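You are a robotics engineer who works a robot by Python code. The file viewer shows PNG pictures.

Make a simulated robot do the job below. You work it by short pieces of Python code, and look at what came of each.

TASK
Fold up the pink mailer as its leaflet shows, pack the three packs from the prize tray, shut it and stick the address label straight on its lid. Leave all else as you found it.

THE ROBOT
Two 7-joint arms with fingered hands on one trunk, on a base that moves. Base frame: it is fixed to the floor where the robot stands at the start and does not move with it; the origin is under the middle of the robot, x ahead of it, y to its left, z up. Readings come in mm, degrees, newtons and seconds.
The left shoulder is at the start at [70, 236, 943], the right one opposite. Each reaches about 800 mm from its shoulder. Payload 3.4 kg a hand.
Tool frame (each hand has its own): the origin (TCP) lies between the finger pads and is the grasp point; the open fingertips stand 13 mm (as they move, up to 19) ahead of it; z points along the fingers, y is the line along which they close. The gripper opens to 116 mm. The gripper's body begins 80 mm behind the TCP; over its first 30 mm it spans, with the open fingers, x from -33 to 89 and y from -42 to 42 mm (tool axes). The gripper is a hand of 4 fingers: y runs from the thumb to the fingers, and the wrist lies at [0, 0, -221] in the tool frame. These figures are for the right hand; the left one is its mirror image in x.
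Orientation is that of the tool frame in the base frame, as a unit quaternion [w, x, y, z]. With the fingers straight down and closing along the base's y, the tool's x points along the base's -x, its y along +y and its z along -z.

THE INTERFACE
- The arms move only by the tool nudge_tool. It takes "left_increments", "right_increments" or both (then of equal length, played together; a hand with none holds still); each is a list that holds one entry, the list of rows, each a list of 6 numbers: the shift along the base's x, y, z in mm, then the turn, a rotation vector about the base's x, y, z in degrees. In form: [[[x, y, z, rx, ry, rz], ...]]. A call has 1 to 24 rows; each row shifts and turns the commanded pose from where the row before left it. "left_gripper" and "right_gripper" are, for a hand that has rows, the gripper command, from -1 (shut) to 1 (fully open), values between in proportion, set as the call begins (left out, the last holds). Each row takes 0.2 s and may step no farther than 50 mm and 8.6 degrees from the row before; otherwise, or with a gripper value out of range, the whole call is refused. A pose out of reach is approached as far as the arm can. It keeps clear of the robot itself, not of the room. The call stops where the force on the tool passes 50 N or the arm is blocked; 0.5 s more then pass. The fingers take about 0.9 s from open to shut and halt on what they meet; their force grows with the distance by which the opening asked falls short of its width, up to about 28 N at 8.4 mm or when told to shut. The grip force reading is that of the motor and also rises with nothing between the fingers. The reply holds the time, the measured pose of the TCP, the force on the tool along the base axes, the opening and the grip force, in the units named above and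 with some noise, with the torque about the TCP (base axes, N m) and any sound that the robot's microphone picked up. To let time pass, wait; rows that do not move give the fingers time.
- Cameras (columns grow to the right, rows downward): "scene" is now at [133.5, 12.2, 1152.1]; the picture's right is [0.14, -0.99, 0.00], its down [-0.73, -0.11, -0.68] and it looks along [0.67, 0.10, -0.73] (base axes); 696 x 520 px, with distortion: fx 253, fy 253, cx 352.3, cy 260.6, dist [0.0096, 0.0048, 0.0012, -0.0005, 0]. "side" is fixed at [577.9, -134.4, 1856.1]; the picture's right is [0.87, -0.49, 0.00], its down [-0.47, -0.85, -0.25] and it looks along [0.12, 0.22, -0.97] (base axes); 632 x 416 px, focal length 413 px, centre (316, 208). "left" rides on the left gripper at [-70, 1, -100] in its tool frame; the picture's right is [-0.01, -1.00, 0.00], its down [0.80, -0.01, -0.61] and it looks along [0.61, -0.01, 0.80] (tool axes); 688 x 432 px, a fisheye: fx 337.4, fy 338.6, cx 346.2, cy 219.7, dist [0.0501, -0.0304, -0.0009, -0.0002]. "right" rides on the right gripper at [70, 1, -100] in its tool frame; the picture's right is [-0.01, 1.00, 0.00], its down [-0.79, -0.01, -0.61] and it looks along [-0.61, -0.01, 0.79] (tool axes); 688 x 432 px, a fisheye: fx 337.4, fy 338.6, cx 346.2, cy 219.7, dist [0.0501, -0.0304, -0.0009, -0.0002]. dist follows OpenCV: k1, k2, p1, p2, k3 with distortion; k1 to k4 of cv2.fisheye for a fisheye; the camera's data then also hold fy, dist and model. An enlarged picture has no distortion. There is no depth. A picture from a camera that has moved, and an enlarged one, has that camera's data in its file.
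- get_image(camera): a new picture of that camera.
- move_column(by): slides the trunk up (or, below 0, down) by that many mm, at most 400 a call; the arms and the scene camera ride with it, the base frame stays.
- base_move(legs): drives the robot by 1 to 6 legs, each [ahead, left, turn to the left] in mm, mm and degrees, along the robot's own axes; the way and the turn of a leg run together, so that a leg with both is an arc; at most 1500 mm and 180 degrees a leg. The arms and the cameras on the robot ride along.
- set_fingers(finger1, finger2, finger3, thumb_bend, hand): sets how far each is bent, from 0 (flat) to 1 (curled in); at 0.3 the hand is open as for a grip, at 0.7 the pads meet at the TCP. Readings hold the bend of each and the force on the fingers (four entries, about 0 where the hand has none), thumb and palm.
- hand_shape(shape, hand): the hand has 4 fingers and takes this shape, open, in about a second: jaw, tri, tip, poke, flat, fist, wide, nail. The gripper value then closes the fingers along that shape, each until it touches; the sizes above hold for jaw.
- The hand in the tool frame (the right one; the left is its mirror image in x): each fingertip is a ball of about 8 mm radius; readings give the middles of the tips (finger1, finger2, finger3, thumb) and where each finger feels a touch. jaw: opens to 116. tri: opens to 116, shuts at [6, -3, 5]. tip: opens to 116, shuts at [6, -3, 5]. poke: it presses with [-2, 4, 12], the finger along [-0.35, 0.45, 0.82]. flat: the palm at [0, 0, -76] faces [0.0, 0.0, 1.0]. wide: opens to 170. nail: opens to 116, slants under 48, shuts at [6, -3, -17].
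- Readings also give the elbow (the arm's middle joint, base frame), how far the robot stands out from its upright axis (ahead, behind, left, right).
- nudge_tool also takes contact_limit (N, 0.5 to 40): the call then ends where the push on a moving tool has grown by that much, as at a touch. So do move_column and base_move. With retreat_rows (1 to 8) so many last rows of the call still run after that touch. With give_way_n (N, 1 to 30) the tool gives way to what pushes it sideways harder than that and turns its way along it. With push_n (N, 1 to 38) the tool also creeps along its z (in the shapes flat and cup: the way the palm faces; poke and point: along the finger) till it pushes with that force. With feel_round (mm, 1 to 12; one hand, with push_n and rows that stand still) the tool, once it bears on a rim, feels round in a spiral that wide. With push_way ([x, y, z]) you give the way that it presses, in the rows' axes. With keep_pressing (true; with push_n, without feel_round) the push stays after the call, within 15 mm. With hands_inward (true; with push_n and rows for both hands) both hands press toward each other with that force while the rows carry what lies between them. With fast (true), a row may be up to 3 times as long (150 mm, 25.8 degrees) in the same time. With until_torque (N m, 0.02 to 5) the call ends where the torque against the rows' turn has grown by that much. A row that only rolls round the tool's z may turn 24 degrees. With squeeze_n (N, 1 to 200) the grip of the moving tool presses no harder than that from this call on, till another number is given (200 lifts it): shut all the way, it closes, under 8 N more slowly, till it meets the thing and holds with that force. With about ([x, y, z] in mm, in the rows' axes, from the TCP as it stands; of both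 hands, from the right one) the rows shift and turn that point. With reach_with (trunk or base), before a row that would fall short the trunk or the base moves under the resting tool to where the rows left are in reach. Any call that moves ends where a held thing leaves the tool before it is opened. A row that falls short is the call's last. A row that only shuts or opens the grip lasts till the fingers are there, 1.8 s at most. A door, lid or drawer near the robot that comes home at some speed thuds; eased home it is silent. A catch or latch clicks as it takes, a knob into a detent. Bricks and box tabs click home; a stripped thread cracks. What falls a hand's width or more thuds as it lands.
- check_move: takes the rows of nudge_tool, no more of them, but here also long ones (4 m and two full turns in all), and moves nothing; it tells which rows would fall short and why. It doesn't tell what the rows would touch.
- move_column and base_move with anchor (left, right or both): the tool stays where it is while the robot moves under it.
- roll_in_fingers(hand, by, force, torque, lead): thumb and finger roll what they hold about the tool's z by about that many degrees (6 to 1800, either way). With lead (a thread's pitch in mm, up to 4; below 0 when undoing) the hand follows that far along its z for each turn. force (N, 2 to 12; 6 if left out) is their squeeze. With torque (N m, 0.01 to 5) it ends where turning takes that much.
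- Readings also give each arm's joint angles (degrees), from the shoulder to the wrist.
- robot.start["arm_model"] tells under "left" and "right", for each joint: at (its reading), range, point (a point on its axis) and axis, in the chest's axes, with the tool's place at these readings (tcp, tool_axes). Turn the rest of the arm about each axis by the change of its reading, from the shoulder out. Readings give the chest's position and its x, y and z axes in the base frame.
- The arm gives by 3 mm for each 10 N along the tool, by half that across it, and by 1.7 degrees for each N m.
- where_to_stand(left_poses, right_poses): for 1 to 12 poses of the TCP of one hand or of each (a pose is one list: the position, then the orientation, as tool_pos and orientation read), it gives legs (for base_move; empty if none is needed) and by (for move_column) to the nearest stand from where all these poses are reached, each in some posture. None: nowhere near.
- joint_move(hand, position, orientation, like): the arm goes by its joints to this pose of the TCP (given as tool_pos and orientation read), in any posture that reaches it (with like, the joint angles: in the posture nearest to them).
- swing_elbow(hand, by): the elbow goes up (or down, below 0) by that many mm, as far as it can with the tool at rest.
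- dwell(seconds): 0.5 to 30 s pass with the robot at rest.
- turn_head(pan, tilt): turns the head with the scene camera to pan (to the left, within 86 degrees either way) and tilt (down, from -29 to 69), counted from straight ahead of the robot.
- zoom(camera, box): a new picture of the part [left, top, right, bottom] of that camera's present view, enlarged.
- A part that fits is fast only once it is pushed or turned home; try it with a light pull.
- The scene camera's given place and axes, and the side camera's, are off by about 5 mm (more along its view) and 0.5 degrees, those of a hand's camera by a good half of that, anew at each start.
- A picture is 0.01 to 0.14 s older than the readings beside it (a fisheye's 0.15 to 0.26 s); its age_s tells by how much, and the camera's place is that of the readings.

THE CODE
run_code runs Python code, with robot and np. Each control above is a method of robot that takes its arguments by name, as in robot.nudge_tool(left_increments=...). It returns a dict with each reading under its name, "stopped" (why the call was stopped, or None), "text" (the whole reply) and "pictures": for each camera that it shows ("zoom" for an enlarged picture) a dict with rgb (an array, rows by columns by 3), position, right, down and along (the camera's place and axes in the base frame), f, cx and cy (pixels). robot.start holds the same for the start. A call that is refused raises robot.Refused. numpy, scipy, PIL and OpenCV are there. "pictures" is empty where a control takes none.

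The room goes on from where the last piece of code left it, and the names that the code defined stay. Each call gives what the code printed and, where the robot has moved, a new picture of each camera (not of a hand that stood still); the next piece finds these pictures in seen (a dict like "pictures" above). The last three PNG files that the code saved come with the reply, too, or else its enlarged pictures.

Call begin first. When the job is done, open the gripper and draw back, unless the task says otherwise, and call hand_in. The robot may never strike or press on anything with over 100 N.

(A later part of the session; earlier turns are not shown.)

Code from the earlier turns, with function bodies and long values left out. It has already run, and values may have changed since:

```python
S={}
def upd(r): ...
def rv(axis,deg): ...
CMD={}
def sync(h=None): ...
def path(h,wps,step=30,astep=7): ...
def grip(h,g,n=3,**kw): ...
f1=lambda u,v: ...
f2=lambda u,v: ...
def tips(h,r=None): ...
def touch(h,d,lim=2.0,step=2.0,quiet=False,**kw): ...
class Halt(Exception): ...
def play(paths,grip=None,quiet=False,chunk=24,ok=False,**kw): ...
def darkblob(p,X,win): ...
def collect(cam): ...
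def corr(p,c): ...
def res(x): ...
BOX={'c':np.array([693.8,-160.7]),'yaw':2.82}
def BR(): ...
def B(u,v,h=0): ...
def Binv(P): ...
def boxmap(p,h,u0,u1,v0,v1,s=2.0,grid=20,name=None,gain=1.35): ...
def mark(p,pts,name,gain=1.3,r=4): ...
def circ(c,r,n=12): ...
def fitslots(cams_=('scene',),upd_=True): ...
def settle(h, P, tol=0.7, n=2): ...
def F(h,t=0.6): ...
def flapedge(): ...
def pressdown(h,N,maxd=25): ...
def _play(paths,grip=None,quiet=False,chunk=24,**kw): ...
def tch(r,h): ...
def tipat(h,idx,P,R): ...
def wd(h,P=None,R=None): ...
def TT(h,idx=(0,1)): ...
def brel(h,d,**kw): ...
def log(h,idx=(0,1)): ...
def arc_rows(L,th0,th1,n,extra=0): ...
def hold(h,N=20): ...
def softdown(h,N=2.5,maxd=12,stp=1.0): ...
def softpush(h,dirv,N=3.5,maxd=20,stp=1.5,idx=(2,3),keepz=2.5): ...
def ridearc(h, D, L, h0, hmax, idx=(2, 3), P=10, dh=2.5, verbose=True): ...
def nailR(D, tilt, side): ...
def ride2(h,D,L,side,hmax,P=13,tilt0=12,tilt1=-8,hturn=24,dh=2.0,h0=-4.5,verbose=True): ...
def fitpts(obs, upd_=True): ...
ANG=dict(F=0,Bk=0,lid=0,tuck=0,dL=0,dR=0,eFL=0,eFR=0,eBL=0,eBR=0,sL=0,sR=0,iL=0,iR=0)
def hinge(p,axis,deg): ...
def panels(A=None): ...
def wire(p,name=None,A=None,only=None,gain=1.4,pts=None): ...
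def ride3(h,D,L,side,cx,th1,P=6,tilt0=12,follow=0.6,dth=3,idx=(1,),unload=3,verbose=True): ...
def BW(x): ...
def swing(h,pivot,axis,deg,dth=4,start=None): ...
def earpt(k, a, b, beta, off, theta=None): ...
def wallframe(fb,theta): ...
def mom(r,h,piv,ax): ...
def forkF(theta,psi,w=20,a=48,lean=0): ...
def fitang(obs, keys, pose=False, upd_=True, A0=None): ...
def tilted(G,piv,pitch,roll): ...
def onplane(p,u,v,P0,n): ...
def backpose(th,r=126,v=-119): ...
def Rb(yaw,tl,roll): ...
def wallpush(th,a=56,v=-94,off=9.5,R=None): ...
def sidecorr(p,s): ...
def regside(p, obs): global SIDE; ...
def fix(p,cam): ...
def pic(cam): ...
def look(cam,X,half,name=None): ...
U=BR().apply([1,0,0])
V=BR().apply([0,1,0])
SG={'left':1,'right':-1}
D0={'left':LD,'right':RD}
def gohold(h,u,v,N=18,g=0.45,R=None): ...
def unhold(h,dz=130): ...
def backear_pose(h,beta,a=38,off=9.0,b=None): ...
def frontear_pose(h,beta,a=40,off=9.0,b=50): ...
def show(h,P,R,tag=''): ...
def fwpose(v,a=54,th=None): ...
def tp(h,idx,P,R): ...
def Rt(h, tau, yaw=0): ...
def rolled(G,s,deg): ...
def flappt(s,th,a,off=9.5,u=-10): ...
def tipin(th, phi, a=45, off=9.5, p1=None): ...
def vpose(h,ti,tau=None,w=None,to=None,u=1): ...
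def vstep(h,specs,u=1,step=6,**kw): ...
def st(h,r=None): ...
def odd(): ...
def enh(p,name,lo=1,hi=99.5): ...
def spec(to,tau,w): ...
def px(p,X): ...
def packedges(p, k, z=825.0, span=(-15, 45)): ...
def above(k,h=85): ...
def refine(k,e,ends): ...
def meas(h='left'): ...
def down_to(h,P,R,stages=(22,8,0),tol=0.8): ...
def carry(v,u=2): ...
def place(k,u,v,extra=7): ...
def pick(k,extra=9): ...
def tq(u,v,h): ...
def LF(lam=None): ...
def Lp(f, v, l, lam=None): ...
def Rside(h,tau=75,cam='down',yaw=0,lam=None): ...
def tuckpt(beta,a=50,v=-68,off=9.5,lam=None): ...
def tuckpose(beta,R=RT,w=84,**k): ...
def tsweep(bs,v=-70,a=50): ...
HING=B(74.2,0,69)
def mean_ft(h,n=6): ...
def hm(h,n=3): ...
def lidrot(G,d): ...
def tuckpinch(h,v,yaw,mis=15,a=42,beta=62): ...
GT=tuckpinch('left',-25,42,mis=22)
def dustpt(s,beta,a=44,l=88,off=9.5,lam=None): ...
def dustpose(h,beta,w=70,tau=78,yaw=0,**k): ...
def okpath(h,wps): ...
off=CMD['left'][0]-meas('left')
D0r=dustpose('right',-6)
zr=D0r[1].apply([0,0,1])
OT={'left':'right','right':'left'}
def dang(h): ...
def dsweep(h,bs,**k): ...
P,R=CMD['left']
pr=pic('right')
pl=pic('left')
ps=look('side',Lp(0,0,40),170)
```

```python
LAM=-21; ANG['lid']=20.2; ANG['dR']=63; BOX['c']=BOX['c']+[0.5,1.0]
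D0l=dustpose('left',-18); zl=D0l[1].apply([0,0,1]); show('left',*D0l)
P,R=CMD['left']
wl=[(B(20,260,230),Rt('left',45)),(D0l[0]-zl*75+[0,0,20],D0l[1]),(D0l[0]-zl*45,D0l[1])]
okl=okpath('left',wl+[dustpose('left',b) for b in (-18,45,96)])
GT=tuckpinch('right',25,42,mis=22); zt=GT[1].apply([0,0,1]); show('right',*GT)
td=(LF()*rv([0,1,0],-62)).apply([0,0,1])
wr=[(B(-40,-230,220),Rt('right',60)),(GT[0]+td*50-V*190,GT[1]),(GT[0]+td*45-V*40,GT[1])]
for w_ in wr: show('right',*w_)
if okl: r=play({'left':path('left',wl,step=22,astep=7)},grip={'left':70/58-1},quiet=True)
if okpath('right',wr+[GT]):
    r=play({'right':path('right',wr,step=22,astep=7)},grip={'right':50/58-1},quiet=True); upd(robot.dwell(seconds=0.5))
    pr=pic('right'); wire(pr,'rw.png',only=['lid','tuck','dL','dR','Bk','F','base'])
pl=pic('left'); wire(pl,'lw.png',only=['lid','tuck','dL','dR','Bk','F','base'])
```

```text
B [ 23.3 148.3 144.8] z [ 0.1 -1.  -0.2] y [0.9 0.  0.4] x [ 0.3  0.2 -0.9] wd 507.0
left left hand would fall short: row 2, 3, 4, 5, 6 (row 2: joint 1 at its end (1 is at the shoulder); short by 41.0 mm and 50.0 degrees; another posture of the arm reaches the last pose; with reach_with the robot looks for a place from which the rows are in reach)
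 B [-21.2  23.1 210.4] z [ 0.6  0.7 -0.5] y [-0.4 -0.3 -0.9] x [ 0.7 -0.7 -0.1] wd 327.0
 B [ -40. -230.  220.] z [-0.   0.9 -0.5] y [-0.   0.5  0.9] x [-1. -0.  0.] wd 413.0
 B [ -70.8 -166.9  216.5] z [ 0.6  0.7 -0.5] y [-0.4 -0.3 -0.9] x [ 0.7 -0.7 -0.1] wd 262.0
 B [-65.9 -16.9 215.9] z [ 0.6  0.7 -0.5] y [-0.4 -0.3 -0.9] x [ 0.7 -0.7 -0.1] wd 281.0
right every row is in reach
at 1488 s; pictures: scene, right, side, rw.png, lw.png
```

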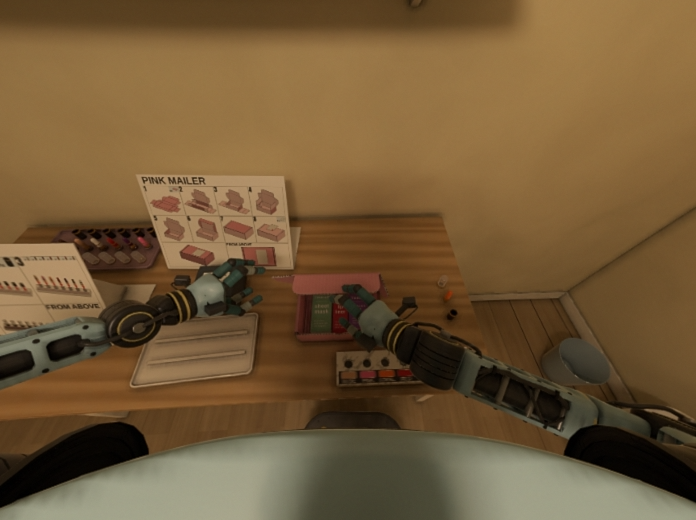

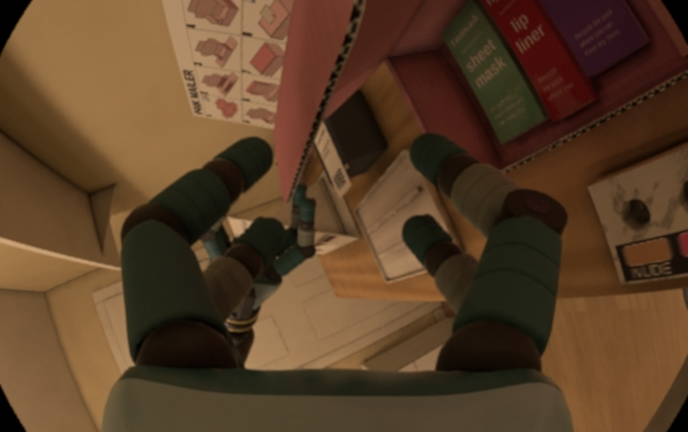

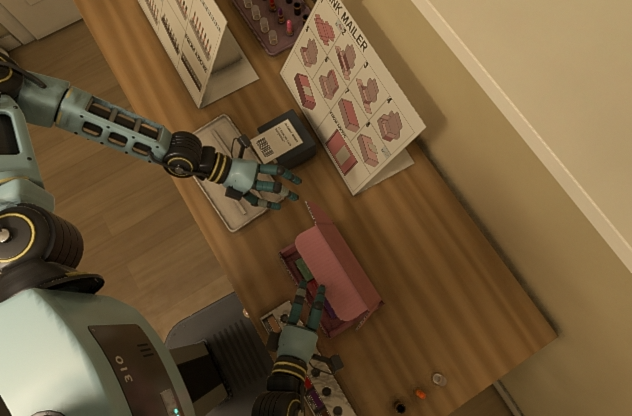

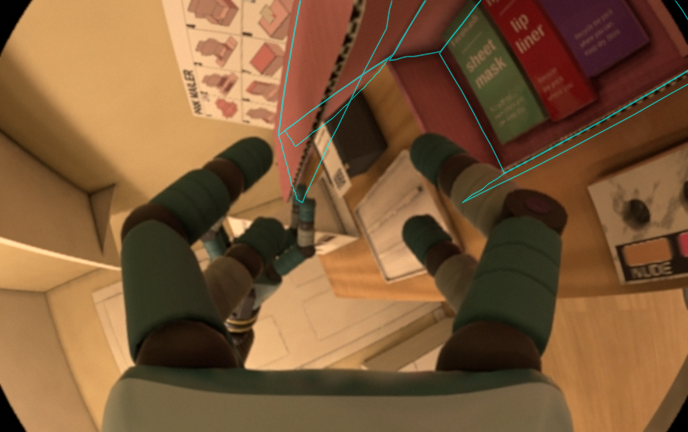

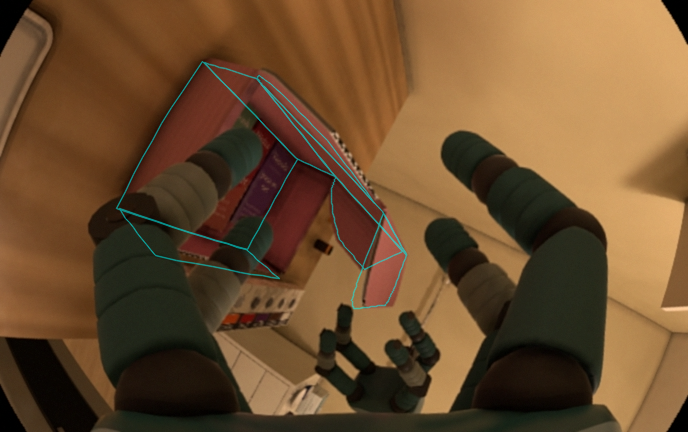

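```python
ANG['tuck']=57.5
GT=tuckpinch('right',25,42,mis=22,beta=57.5)
off=CMD['right'][0]-meas('right')
r=play({'right':path('right',[(GT[0]+off,GT[1])],step=12)},quiet=True); settle('right',GT[0]); F('right')
grip('right',-1,n=6,squeeze_n=200,quiet=True); F('right'); print(S['right_fingertips'])
print(S['left_joint angles'],S['left_elbow'])
for name,wl in {'a':[(B(20,230,260),BR()*D0['left']),(B(20,230,240),BR()*rv([0,0,1],70)*D0['left']),(D0l[0]-zl*75+[0,0,20],D0l[1])],
                'b':[(B(20,260,230),Rt('left',70)),(D0l[0]-zl*75+[0,0,20],D0l[1])]}.items():
    print(name); okpath('left',wl+[dustpose('left',b) for b in (-18,45,96)])
Rd=Rside('left',70,'down')
def dustposeD(beta,w=70): return (dustpt(1,beta)-Rd.apply([0,-(w/2+8),5]),Rd)
print('down'); okpath('left',[(dustposeD(-18)[0]-Rd.apply([0,0,60])+[0,0,30],Rd)]+[dustposeD(b) for b in (-18,45,96)])
```

```text
right [ 619.9  -51.  1013.6] F [-0.8, -0.3, -0.2] w 49.8 ff [0.0, 0.1, 0.0, 0.0, 0.1, 0.0]
right [ 618.3  -52.  1015.2] F [-0.9, 1.8, 2.7] w 4.6 ff [24.9, 21.6, 20.9, 0.1, 28.0, 0.1]
[[18.9, 5.2, 3.8], [-19.0, 3.1, 3.1], [-19.4, -8.8, 2.1], [18.0, -6.5, 2.9]]
[85.1, 93.3, -127.8, 127.8, -87.0, -2.1, -23.1] [295.6, 397.7, 1305.1]
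a
left every row is in reach
b
left every row is in reach
down
left left hand would fall short: row 1, 2, 3, 4 (row 1: joint 1 at its end (1 is at the shoulder); short by 4.0 mm and 10.0 degrees; another posture of the arm reaches the last pose; with reach_with the robot looks for a place from which the rows are in reach)
at 1498 s; pictures: scene, right, side
```

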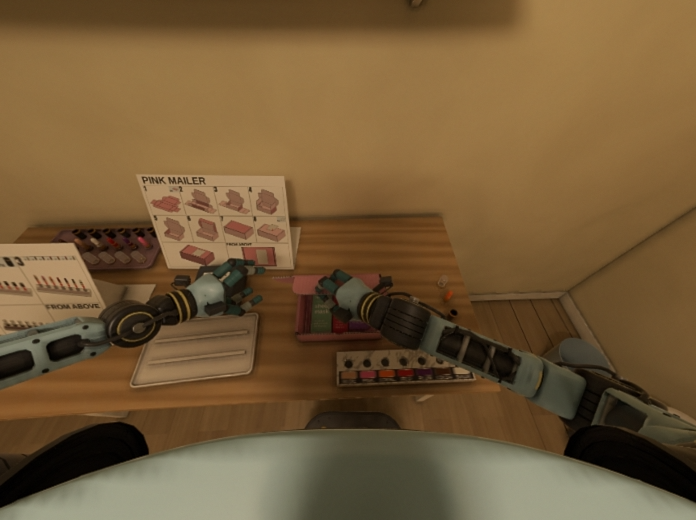

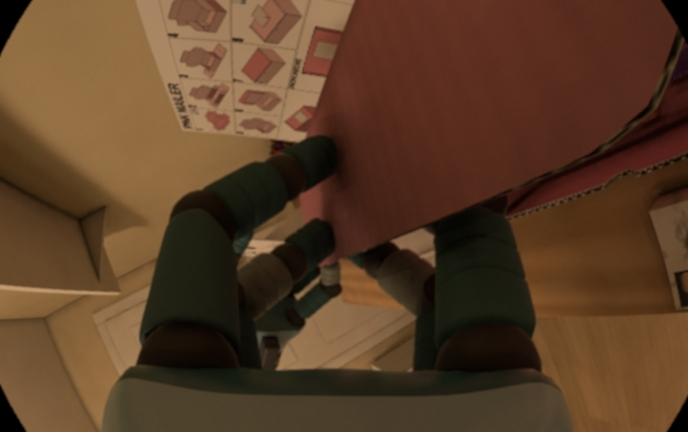

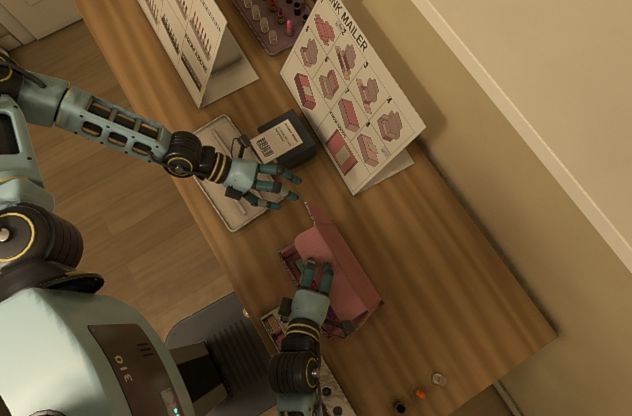

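```python
wl=[(B(20,235,260),BR()*D0['left']),(B(20,235,245),BR()*rv([0,0,1],70)*D0['left']),(D0l[0]-zl*75+[0,0,20],D0l[1]),(D0l[0]-zl*45,D0l[1])]
r=play({'left':path('left',wl,step=22,astep=7)},grip={'left':70/58-1},quiet=True); upd(robot.dwell(seconds=0.5))
print(np.round(Binv(meas('left')),1),S['left_joint angles']); F('right')
pl=pic('left'); wire(pl,'lw.png',only=['lid','tuck','dL','dR','Bk','F','base'])
```

```text
[ 19.2 193.2 154.7] [13.4, 49.6, -34.1, 66.4, 141.9, -76.9, -46.8]
right [ 619.9  -51.5 1013.3] F [0.1, 0.6, 2.5] w 4.2 ff [29.8, 19.7, 21.5, 0.1, 30.0, 0.1]
at 1511 s; pictures: scene, left, side, lw.png
```

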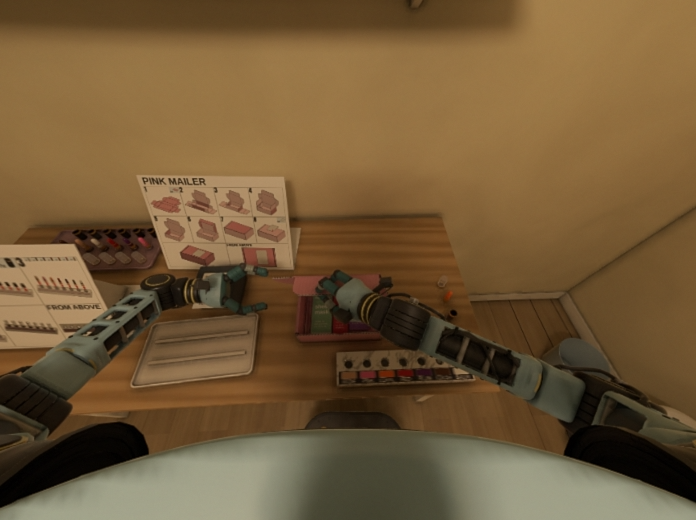

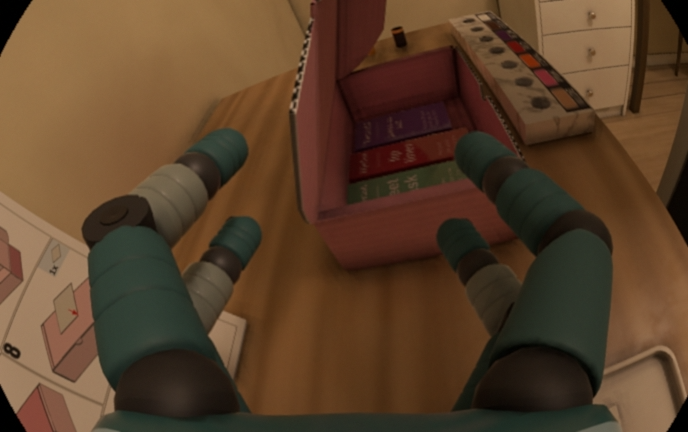

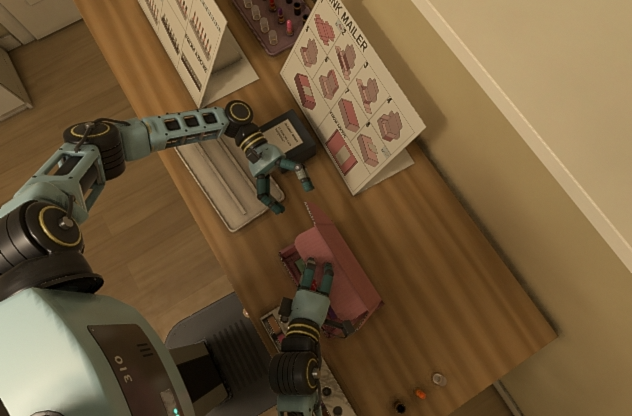

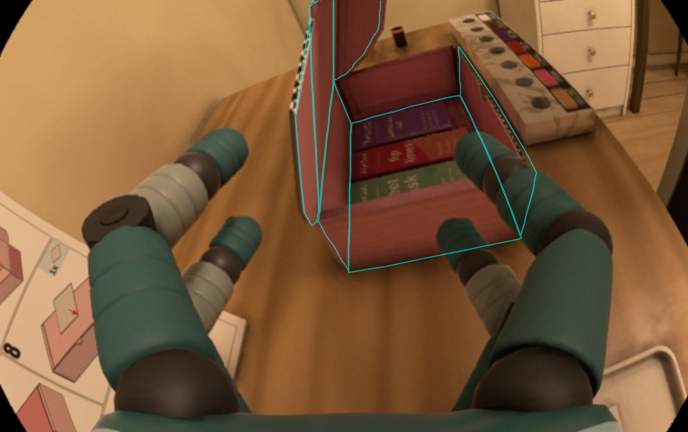

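```python
r=play({'left':path('left',[D0l],step=10)},quiet=True)
for bs in ([-8,2,12,22],[32,42,52,62],[72,80,88,95]): dsweep('left',bs)
pl=pic('left'); wire(pl,'lw.png',A=dict(ANG,dL=92),only=['lid','tuck','dL','dR','Bk','F','base'])
dsweep('left',[86,76,66,56,48])
P,R=CMD['left']
r=play({'left':path('left',[(P-zl*50,R)],step=15)},quiet=True)
grip('right',50/58-1,n=4,quiet=True,ok=True)
P,R=CMD['right']
r=play({'right':path('right',[(P+td*48-V*40,R),(P+td*50-V*190,R)],step=20)},quiet=True); upd(robot.dwell(seconds=0.5))
ANG['dL']=62
pl=pic('left'); wire(pl,'lw2.png',only=['lid','tuck','dL','dR','Bk','F','base'])
ps=look('side',Lp(0,0,40),170); wire(ps,'z2w.png',only=['lid','tuck','dL','dR','Bk','F','base'])
```

```text
22 [21. 47. 89.] F [2.7, -0.6, 1.8] [1.4, 1.0, 0.0, 0.0, 0.0] other [-0.9, -0.3, 2.2] [0.19, -0.04, 0.13] 
62 [56. 45. 88.] F [4.7, 3.5, 2.4] [5.6, 0.1, 0.0, 0.0, 0.0] other [-2.2, -3.1, 1.2] [0.22, 0.0, 0.2] 
95 [91. 47. 88.] F [-1.8, 2.2, 0.6] [2.2, 0.0, 0.0, 0.1, 0.0] other [0.2, -1.9, 1.8] [0.2, -0.06, 0.02] 
48 [46. 45. 88.] F [0.2, 0.5, 0.7] [0.0, 0.1, 0.0, 0.1, 0.0] other [-1.3, -1.4, 0.9] [0.22, -0.06, 0.02]
at 1527 s; pictures: scene, right, left, side, lw.png, lw2.png, z2w.png
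```

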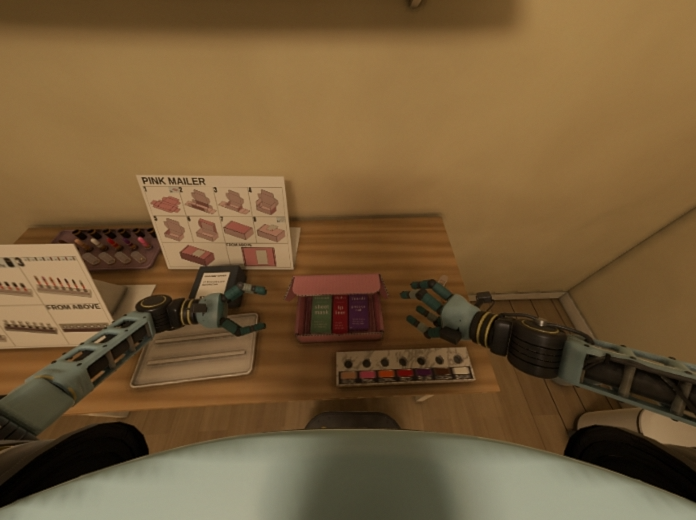

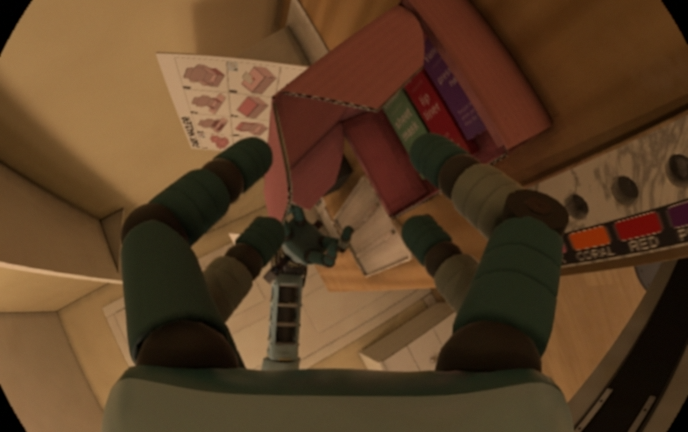

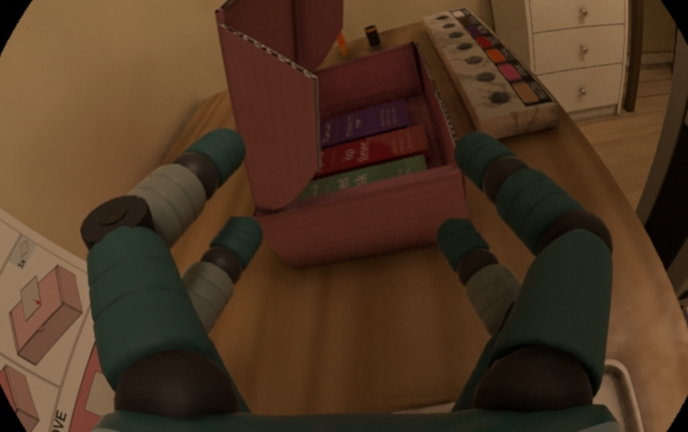

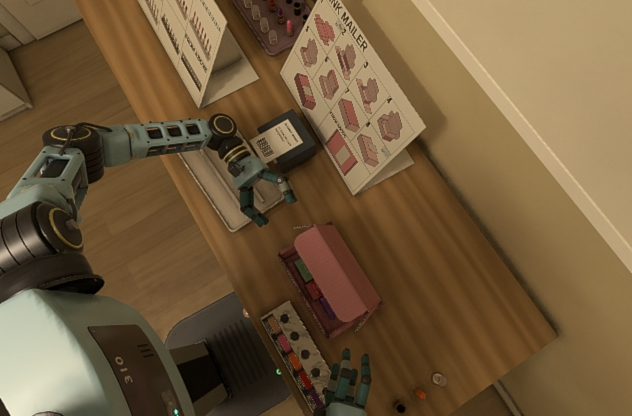

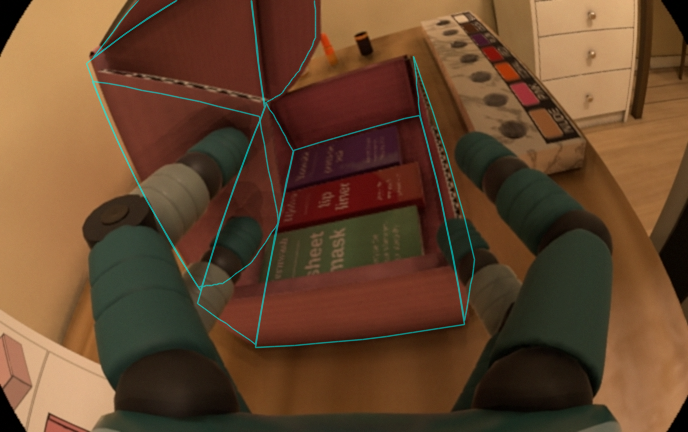

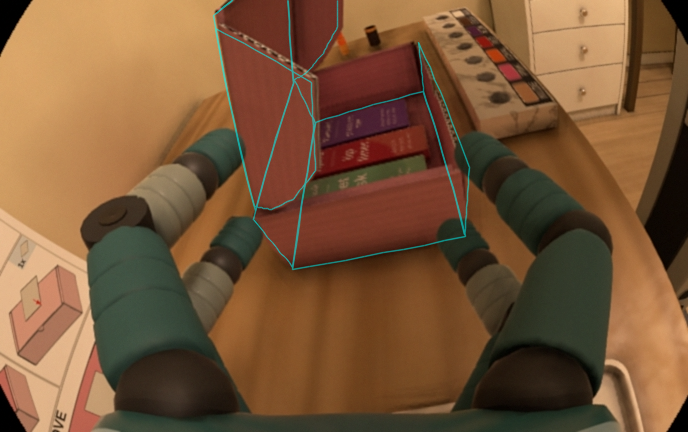

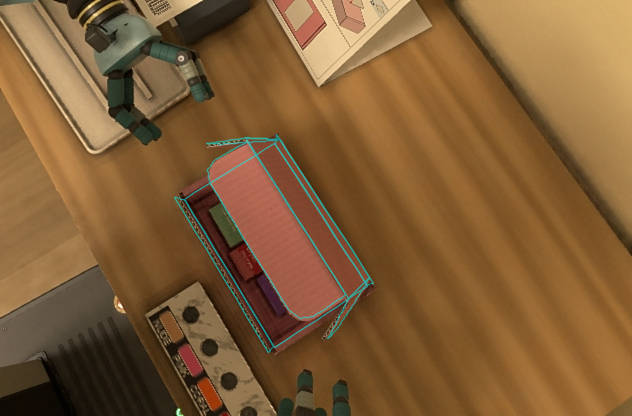

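```python
ANG['dR']=62; ANG['tuck']=58
P,R=CMD['right']
r=play({'right':path('right',[(B(-30,-250,230),Rt('right',60))],step=22,astep=7)},quiet=True)
r=upd(robot.move_column(by=-130,anchor='both')); sync(); print(r['stopped'],S['chest position'],np.round(Binv(meas('left')),1),np.round(Binv(meas('right')),1))
WV=37
def vlid(h,lam,s_front=110.5,f_front=37,l=95,psi=25,tau=84,w=None):
    w=WV if w is None else w
    R=Rside(h,tau,'up',yaw=-psi*SG[h],lam=lam)
    return (Lp(f_front,SG[h]*s_front,l,lam)-R.apply([0,-(w/2+8),5]),R)
for h in ('left','right'):
    for lam,sf in ((-21,175),(-21,110.5),(-52,110.5)): 
        G=vlid(h,lam,sf); show(h,*G,'%s %d'%(h,lam))
    q=LF(-52).inv().apply(G[0]+G[1].apply([0,WV/2+8,5])-HING); print('back tip f,s,l',np.round([-q[0],q[1],q[2]],1))
wl=[(vlid('left',-21,200)[0]+[0,0,10],vlid('left',-21)[1]),vlid('left',-21,165)]
wr=[(vlid('right',-21,215)[0]+[0,0,30],vlid('right',-21)[1]),vlid('right',-21,165)]
a=okpath('left',wl+[vlid('left',-21),vlid('left',-36),vlid('left',-52),vlid('left',-70,125)]); b=okpath('right',wr+[vlid('right',-21),vlid('right',-36),vlid('right',-52),vlid('right',-70,125)])
```

```text
None [219.7, -110.7, 1194.3] [-26.4 194.  138.8] [ -29.7 -250.5  229.8]
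left -21 B [ 29.8 168.3 154.3] z [-0.3 -0.9 -0.2] y [ 0.9 -0.4  0.3] x [ 0.4  0.1 -0.9] wd 511.0
left -21 B [ 29.8 103.8 154.3] z [-0.3 -0.9 -0.2] y [ 0.9 -0.4  0.3] x [ 0.4  0.1 -0.9] wd 495.0
left -52 B [ -7.8 103.8 119.2] z [-0.1 -0.9 -0.4] y [ 0.6 -0.4  0.7] x [ 0.8  0.1 -0.6] wd 428.0
back tip f,s,l [-11.4  89.1  94.6]
right -21 B [  29.8 -168.3  154.3] z [-0.4  0.9 -0.2] y [0.8 0.5 0.3] x [-0.4  0.1  0.9] wd 521.0
right -21 B [  29.8 -103.8  154.3] z [-0.4  0.9 -0.2] y [0.8 0.5 0.3] x [-0.4  0.1  0.9] wd 511.0
right -52 B [  -7.8 -103.8  119.2] z [-0.2  0.9 -0.4] y [0.5 0.5 0.7] x [-0.8  0.1  0.6] wd 442.0
back tip f,s,l [-11.4 -87.1  94.6]
left every row is in reach
right every row is in reach
at 1535 s; pictures: scene, right, side
```

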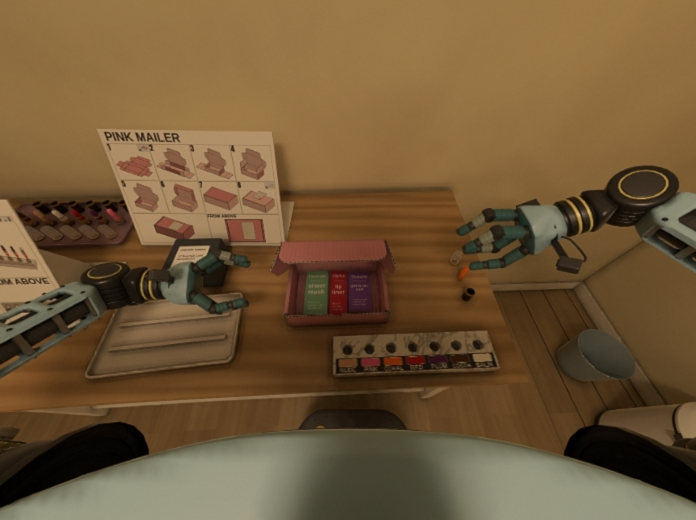

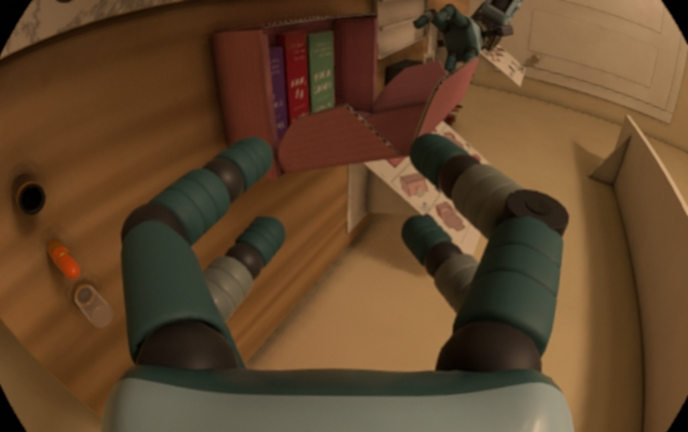

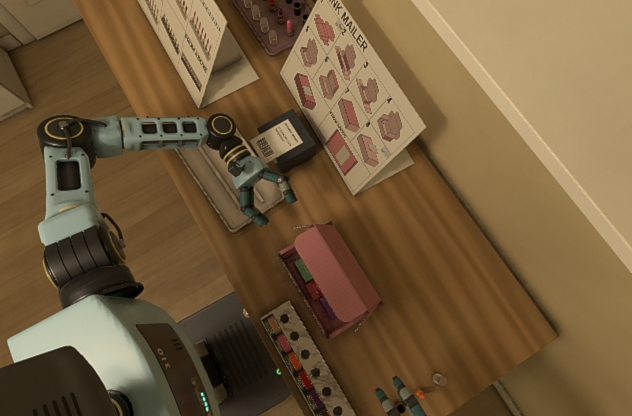

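```python
HING=B(74.2,0,69)
r=play({'left':path('left',wl,step=20,astep=6)},grip={'left':WV/58-1},quiet=True)
r=play({'right':path('right',wr,step=20,astep=6)},grip={'right':WV/58-1},quiet=True); upd(robot.dwell(seconds=0.7))
def tf(h,lam):
    T=[LF(lam).inv().apply(x-HING) for x in tips(h)]
    g=lambda q:np.round([-q[0],q[1]*SG[h],q[2]],1)
    return 'back',g(np.mean(T[:2],0)),'front',g(np.mean(T[2:],0))
for h in ('left','right'): print(h,*tf(h,-21),S[h+'_gripper_width'])
pl=pic('left'); wire(pl,'lw.png',only=['lid','tuck','dL','dR','Bk','F','base'])
pr=pic('right'); wire(pr,'rw.png',only=['lid','tuck','dL','dR','Bk','F','base'])
```

```text
left back [ -9.7 142.3  95.4] front [ 38.4 164.3  95.4] 38.1
right back [-11.4 141.1  95.2] front [ 36.9 163.5  95. ] 36.8
at 1541 s; pictures: scene, right, left, side, lw.png, rw.png
```

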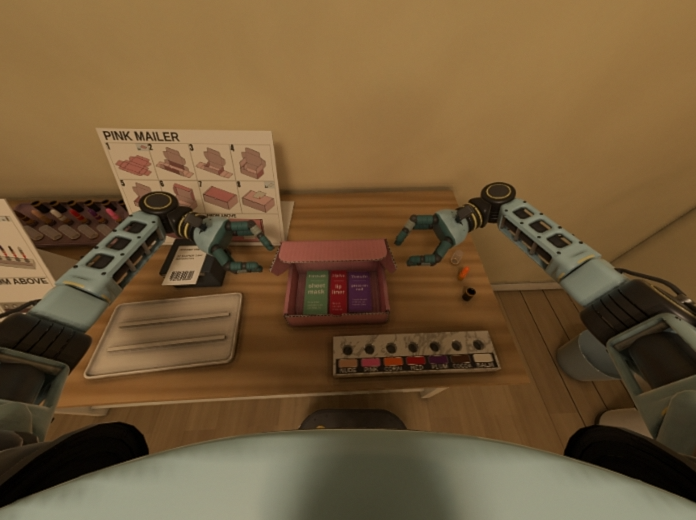

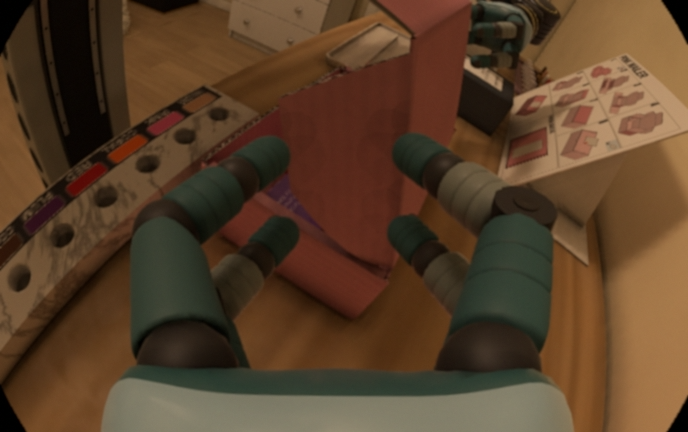

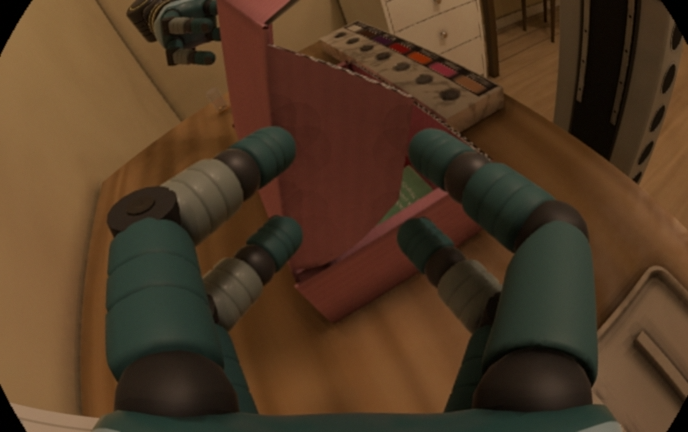

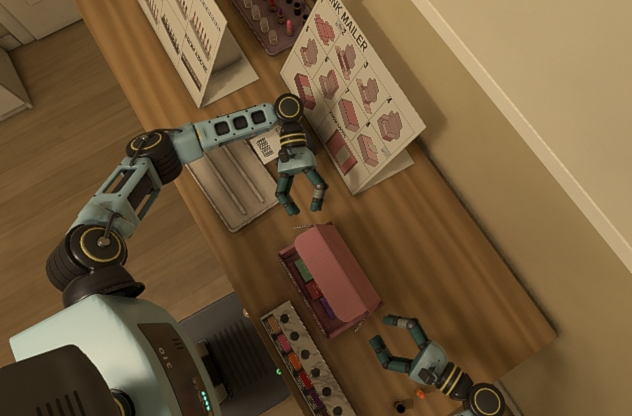

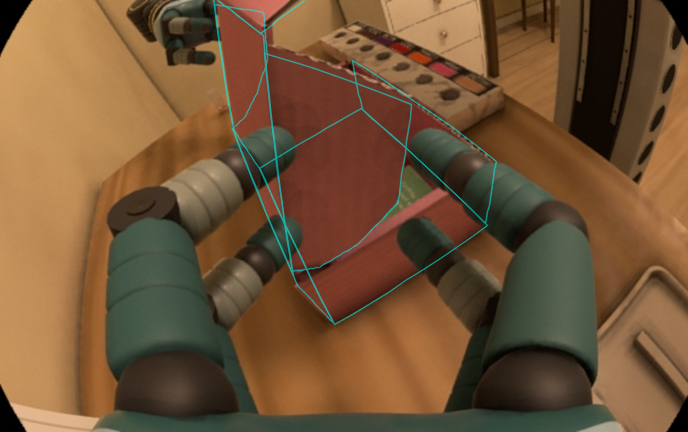

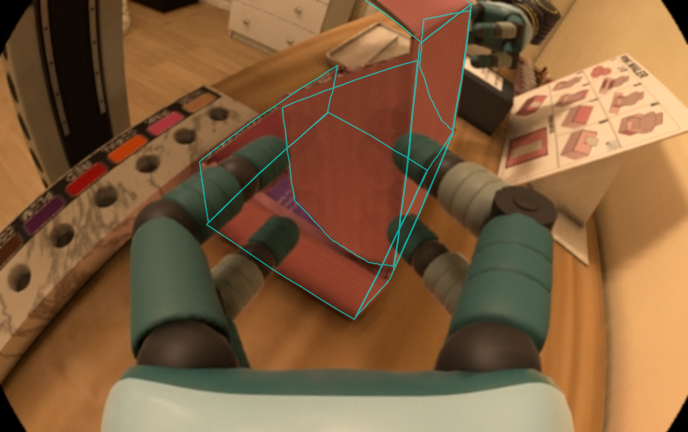

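```python
OFF={h:np.zeros(3) for h in ('left','right')}
def both(seq,**kw):
    # seq: list of (lam,s_front,f_front,l)
    P={}
    for h in ('left','right'):
        P[h]=[(vlid(h,a,b,c,d)[0]+OFF[h],vlid(h,a,b,c,d)[1]) for a,b,c,d in seq]
    r=play(P,quiet=True,ok=True,**kw); upd(robot.dwell(seconds=0.5))
    for h in ('left','right'):
        OFF[h]=0.4*OFF[h]+0.6*(CMD[h][0]-meas(h))*[0.5,0.5,1]
        print(seq[-1],h,*tf(h,seq[-1][0]),'F',np.round(BR().inv().apply(S[h+'_ft_force']),1),S[h+'_finger forces'][:5],r['stopped'] or '',odd())
both([(-21,s,32,95) for s in (158,150,142,136)])
both([(-21,s,32,95) for s in (131,126,121,117)])
both([(-21,s,f,95) for s,f in ((114,33),(111.5,34),(109.5,35))])
pl=look('left',Lp(15,105,25),45); enh(pl,'lz.png')
pr=look('right',Lp(15,-105,25),45); enh(pr,'rz.png')
ps=look('side',Lp(0,0,60),160,'z2.png')
```

```text
(-21, 136, 32, 95) left back [-14.9 115.7  96.4] front [ 33.2 137.7  96.4] F [-0.3 -0.5 -0.1] [0.1, 0.0, 0.0, 0.1, 0.0]  []
(-21, 136, 32, 95) right back [-17.  113.3  93.4] front [ 31.3 135.7  93.2] F [-1.   0.3  0.5] [0.1, 0.1, 0.1, 0.1, 0.0]  []
(-21, 117, 32, 95) left back [-14.7  96.5  94.7] front [ 33.1 118.5  94.2] F [0.4 1.9 0. ] [0.0, 0.0, 0.0, 0.1, 1.5]  []
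(-21, 117, 32, 95) right back [-15.8  94.7  94.6] front [ 33.5 117.3  95. ] F [-0.4 -1.   0.1] [0.0, 0.0, 0.0, 0.0, 1.4]  []
(-21, 109.5, 35, 95) left back [-11.7  88.5  94. ] front [ 36.5 110.4  93.5] F [ 0.6  0.9 -0.1] [0.0, 0.0, 0.1, 0.0, 1.5]  []
(-21, 109.5, 35, 95) right back [-14.6  88.2  95.1] front [ 34.2 110.4  95. ] F [-0.1 -1.5 -0.6] [0.0, 0.0, 0.1, 0.0, 2.0]  []
at 1547 s; pictures: scene, right, left, side, lz.png, rz.png, z2.png
```

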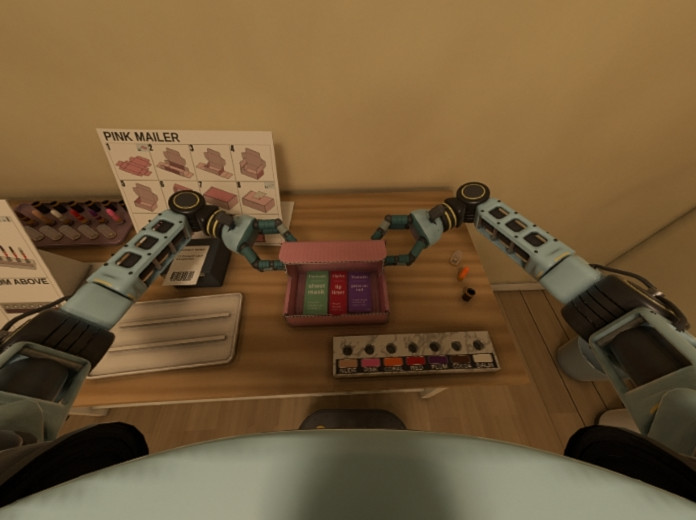

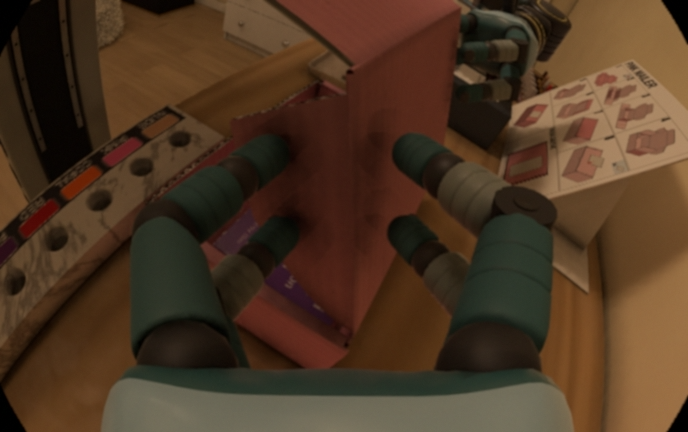

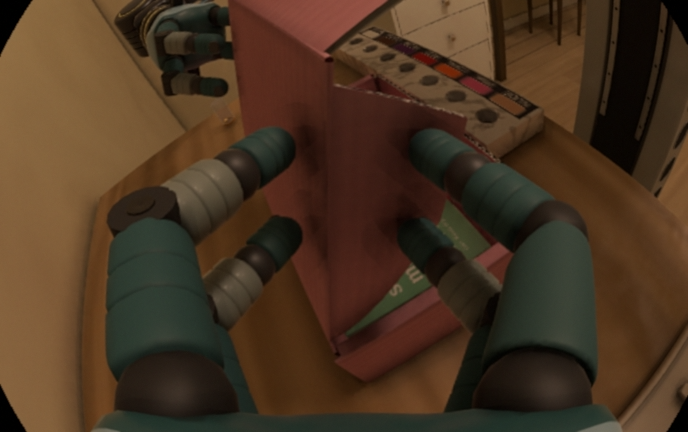

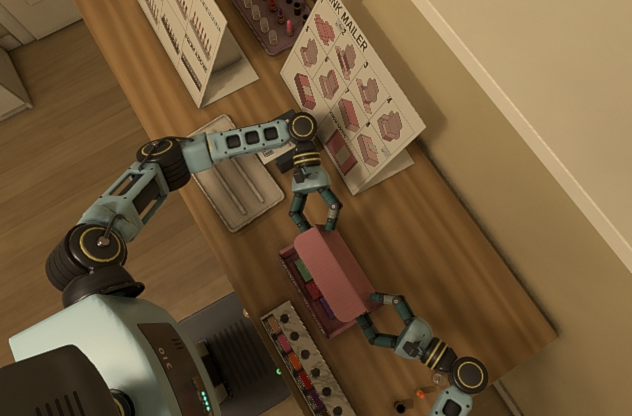

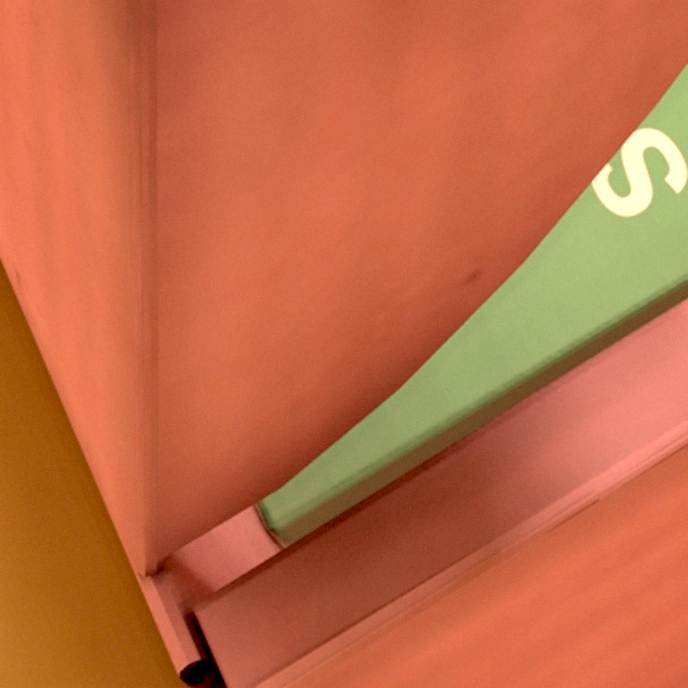

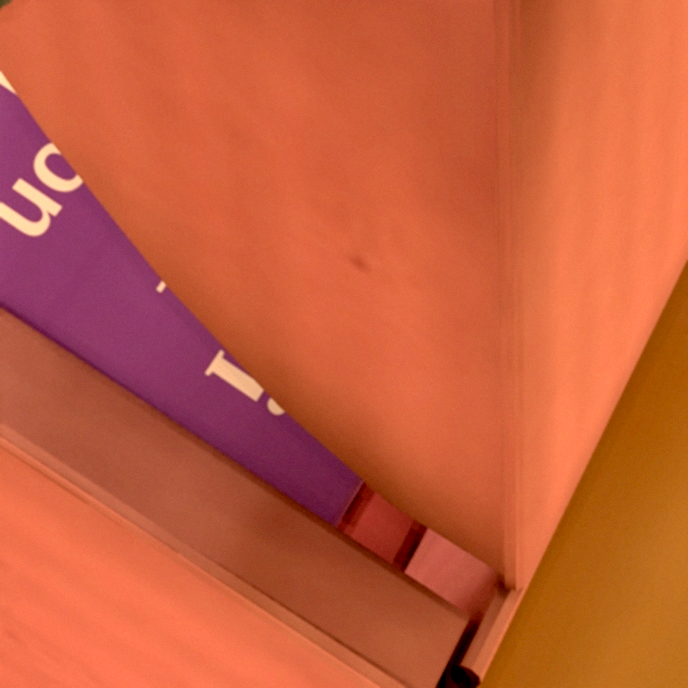

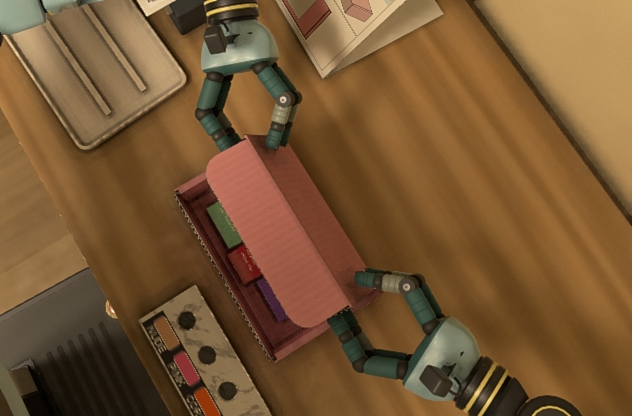

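```python
both([(a,110,39,l) for a,l in ((-22,95),(-24,94.7),(-26,94.4),(-28,94.1),(-30,94))])
both([(a,110,39,l) for a,l in ((-32,93.8),(-34,93.6),(-36,93.4),(-38,93.2),(-40,93))])
pl=look('left',Lp(15,105,35,-40),55); enh(pl,'lz.png')
pr=look('right',Lp(15,-105,35,-40),55); enh(pr,'rz.png')
ps=look('side',Lp(0,0,40),160); wire(ps,'z2w.png',A=dict(ANG,lid=39,dL=95,dR=95),only=['lid','tuck','Bk','F','base'])
```

```text
(-30, 110, 39, 94) left back [-8.9 91.3 95.3] front [ 39.  113.5  94.4] F [-0.5  2.   0.5] [0.0, 0.0, 0.0, 0.0, 1.7]  []
(-30, 110, 39, 94) right back [-9.5 86.9 93.9] front [ 39.2 109.1  94.5] F [ 0.6 -1.7  0.3] [0.0, 0.0, 0.0, 0.0, 1.3]  []
(-40, 110, 39, 93) left back [-8.5 87.8 93.4] front [ 40.4 110.6  93.2] F [0.1 1.5 0.8] [0.3, 0.0, 0.0, 0.0, 1.1]  []
(-40, 110, 39, 93) right back [-11.2  86.8  92.2] front [ 37.1 109.1  92.3] F [-0.2 -1.8  0.4] [0.0, 0.1, 0.1, 0.0, 1.4]  []
at 1552 s; pictures: scene, right, left, side, lz.png, rz.png, z2w.png
```

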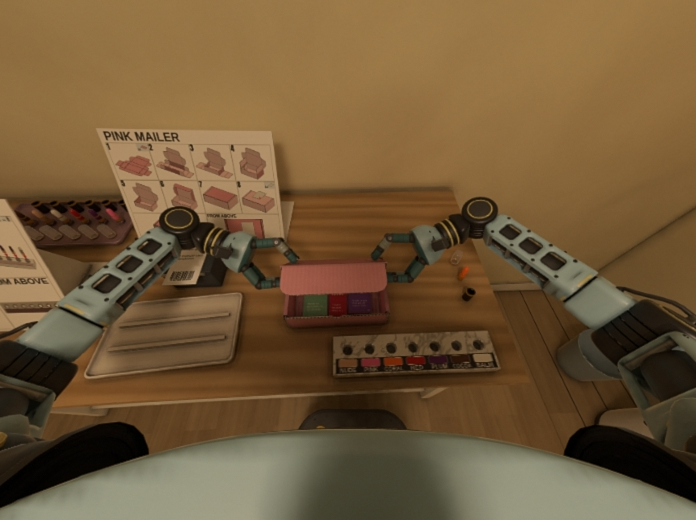

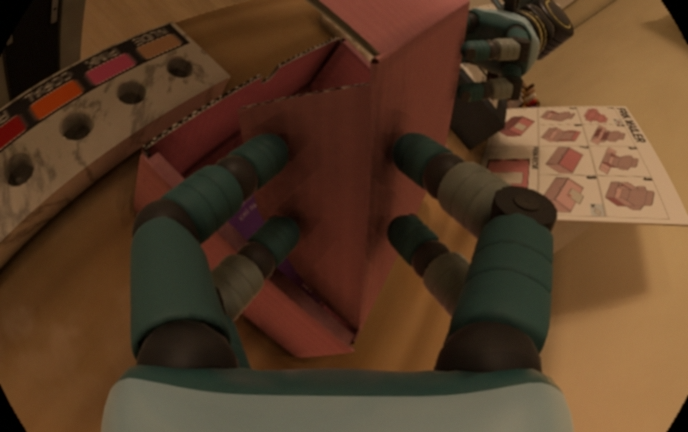

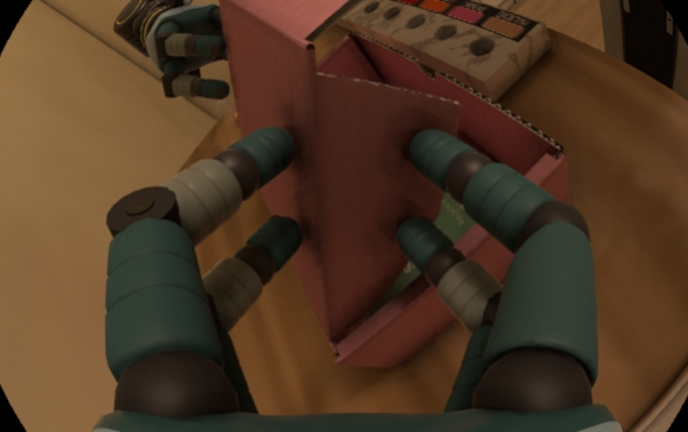

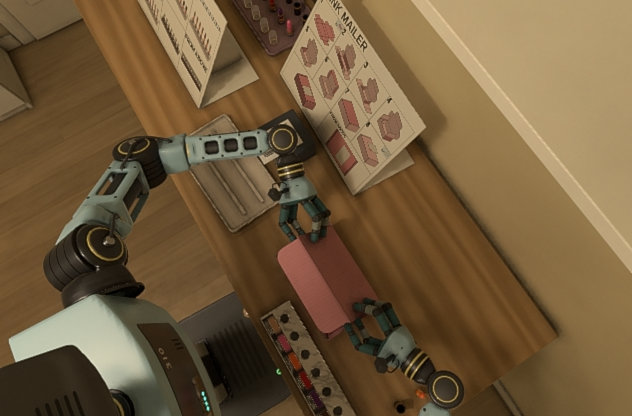

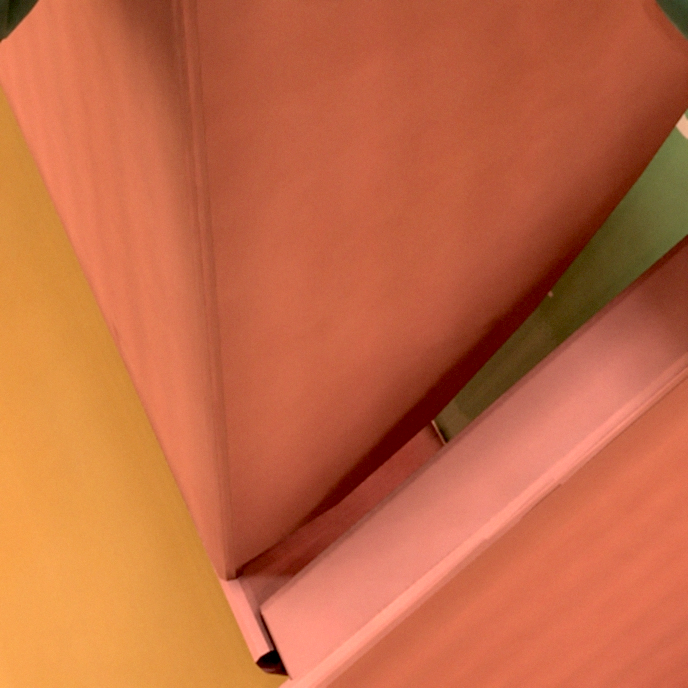

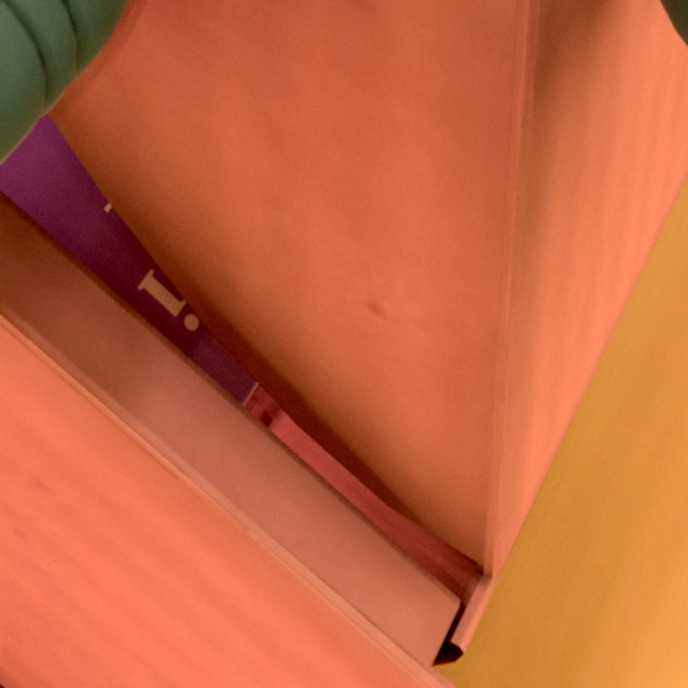

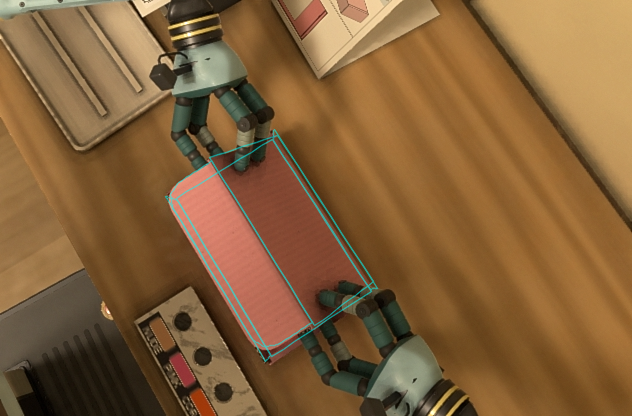

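```python
both([(a,110.5,39,l) for a,l in ((-42,93.5),(-44,94),(-46,94.5),(-48,95))])
both([(a,110.5,39,l) for a,l in ((-50,96),(-52,97),(-54,98),(-55,98.5))])
pl=look('left',Lp(25,105,50,-55),65); enh(pl,'lz.png')
pr=look('right',Lp(25,-105,50,-55),65); enh(pr,'rz.png')
pc=look('scene',B(-20,0,90),150,'z1.png')
```

```text
(-48, 110.5, 39, 95) left back [-8.6 89.2 95.3] front [ 39.2 111.7  95.2] F [-0.   2.2  1. ] [0.8, 0.0, 0.1, 0.1, 1.4]  []
(-48, 110.5, 39, 95) right back [-9.2 87.4 94.5] front [ 39.  110.7  94.3] F [0.1 0.2 1. ] [1.1, 0.0, 0.0, 0.1, 1.0]  []
(-55, 110.5, 39, 98.5) left back [-10.3  88.5  99. ] front [ 38.1 110.6  99.2] F [0.8 1.5 0.3] [1.0, 0.0, 0.0, 0.0, 1.6]  []
(-55, 110.5, 39, 98.5) right back [-8.8 87.5 98.9] front [ 40.  109.8  98.5] F [ 0.2 -1.   0.6] [0.6, 0.0, 0.0, 0.0, 1.5]  []
at 1557 s; pictures: scene, right, left, side, lz.png, rz.png, z1.png
```

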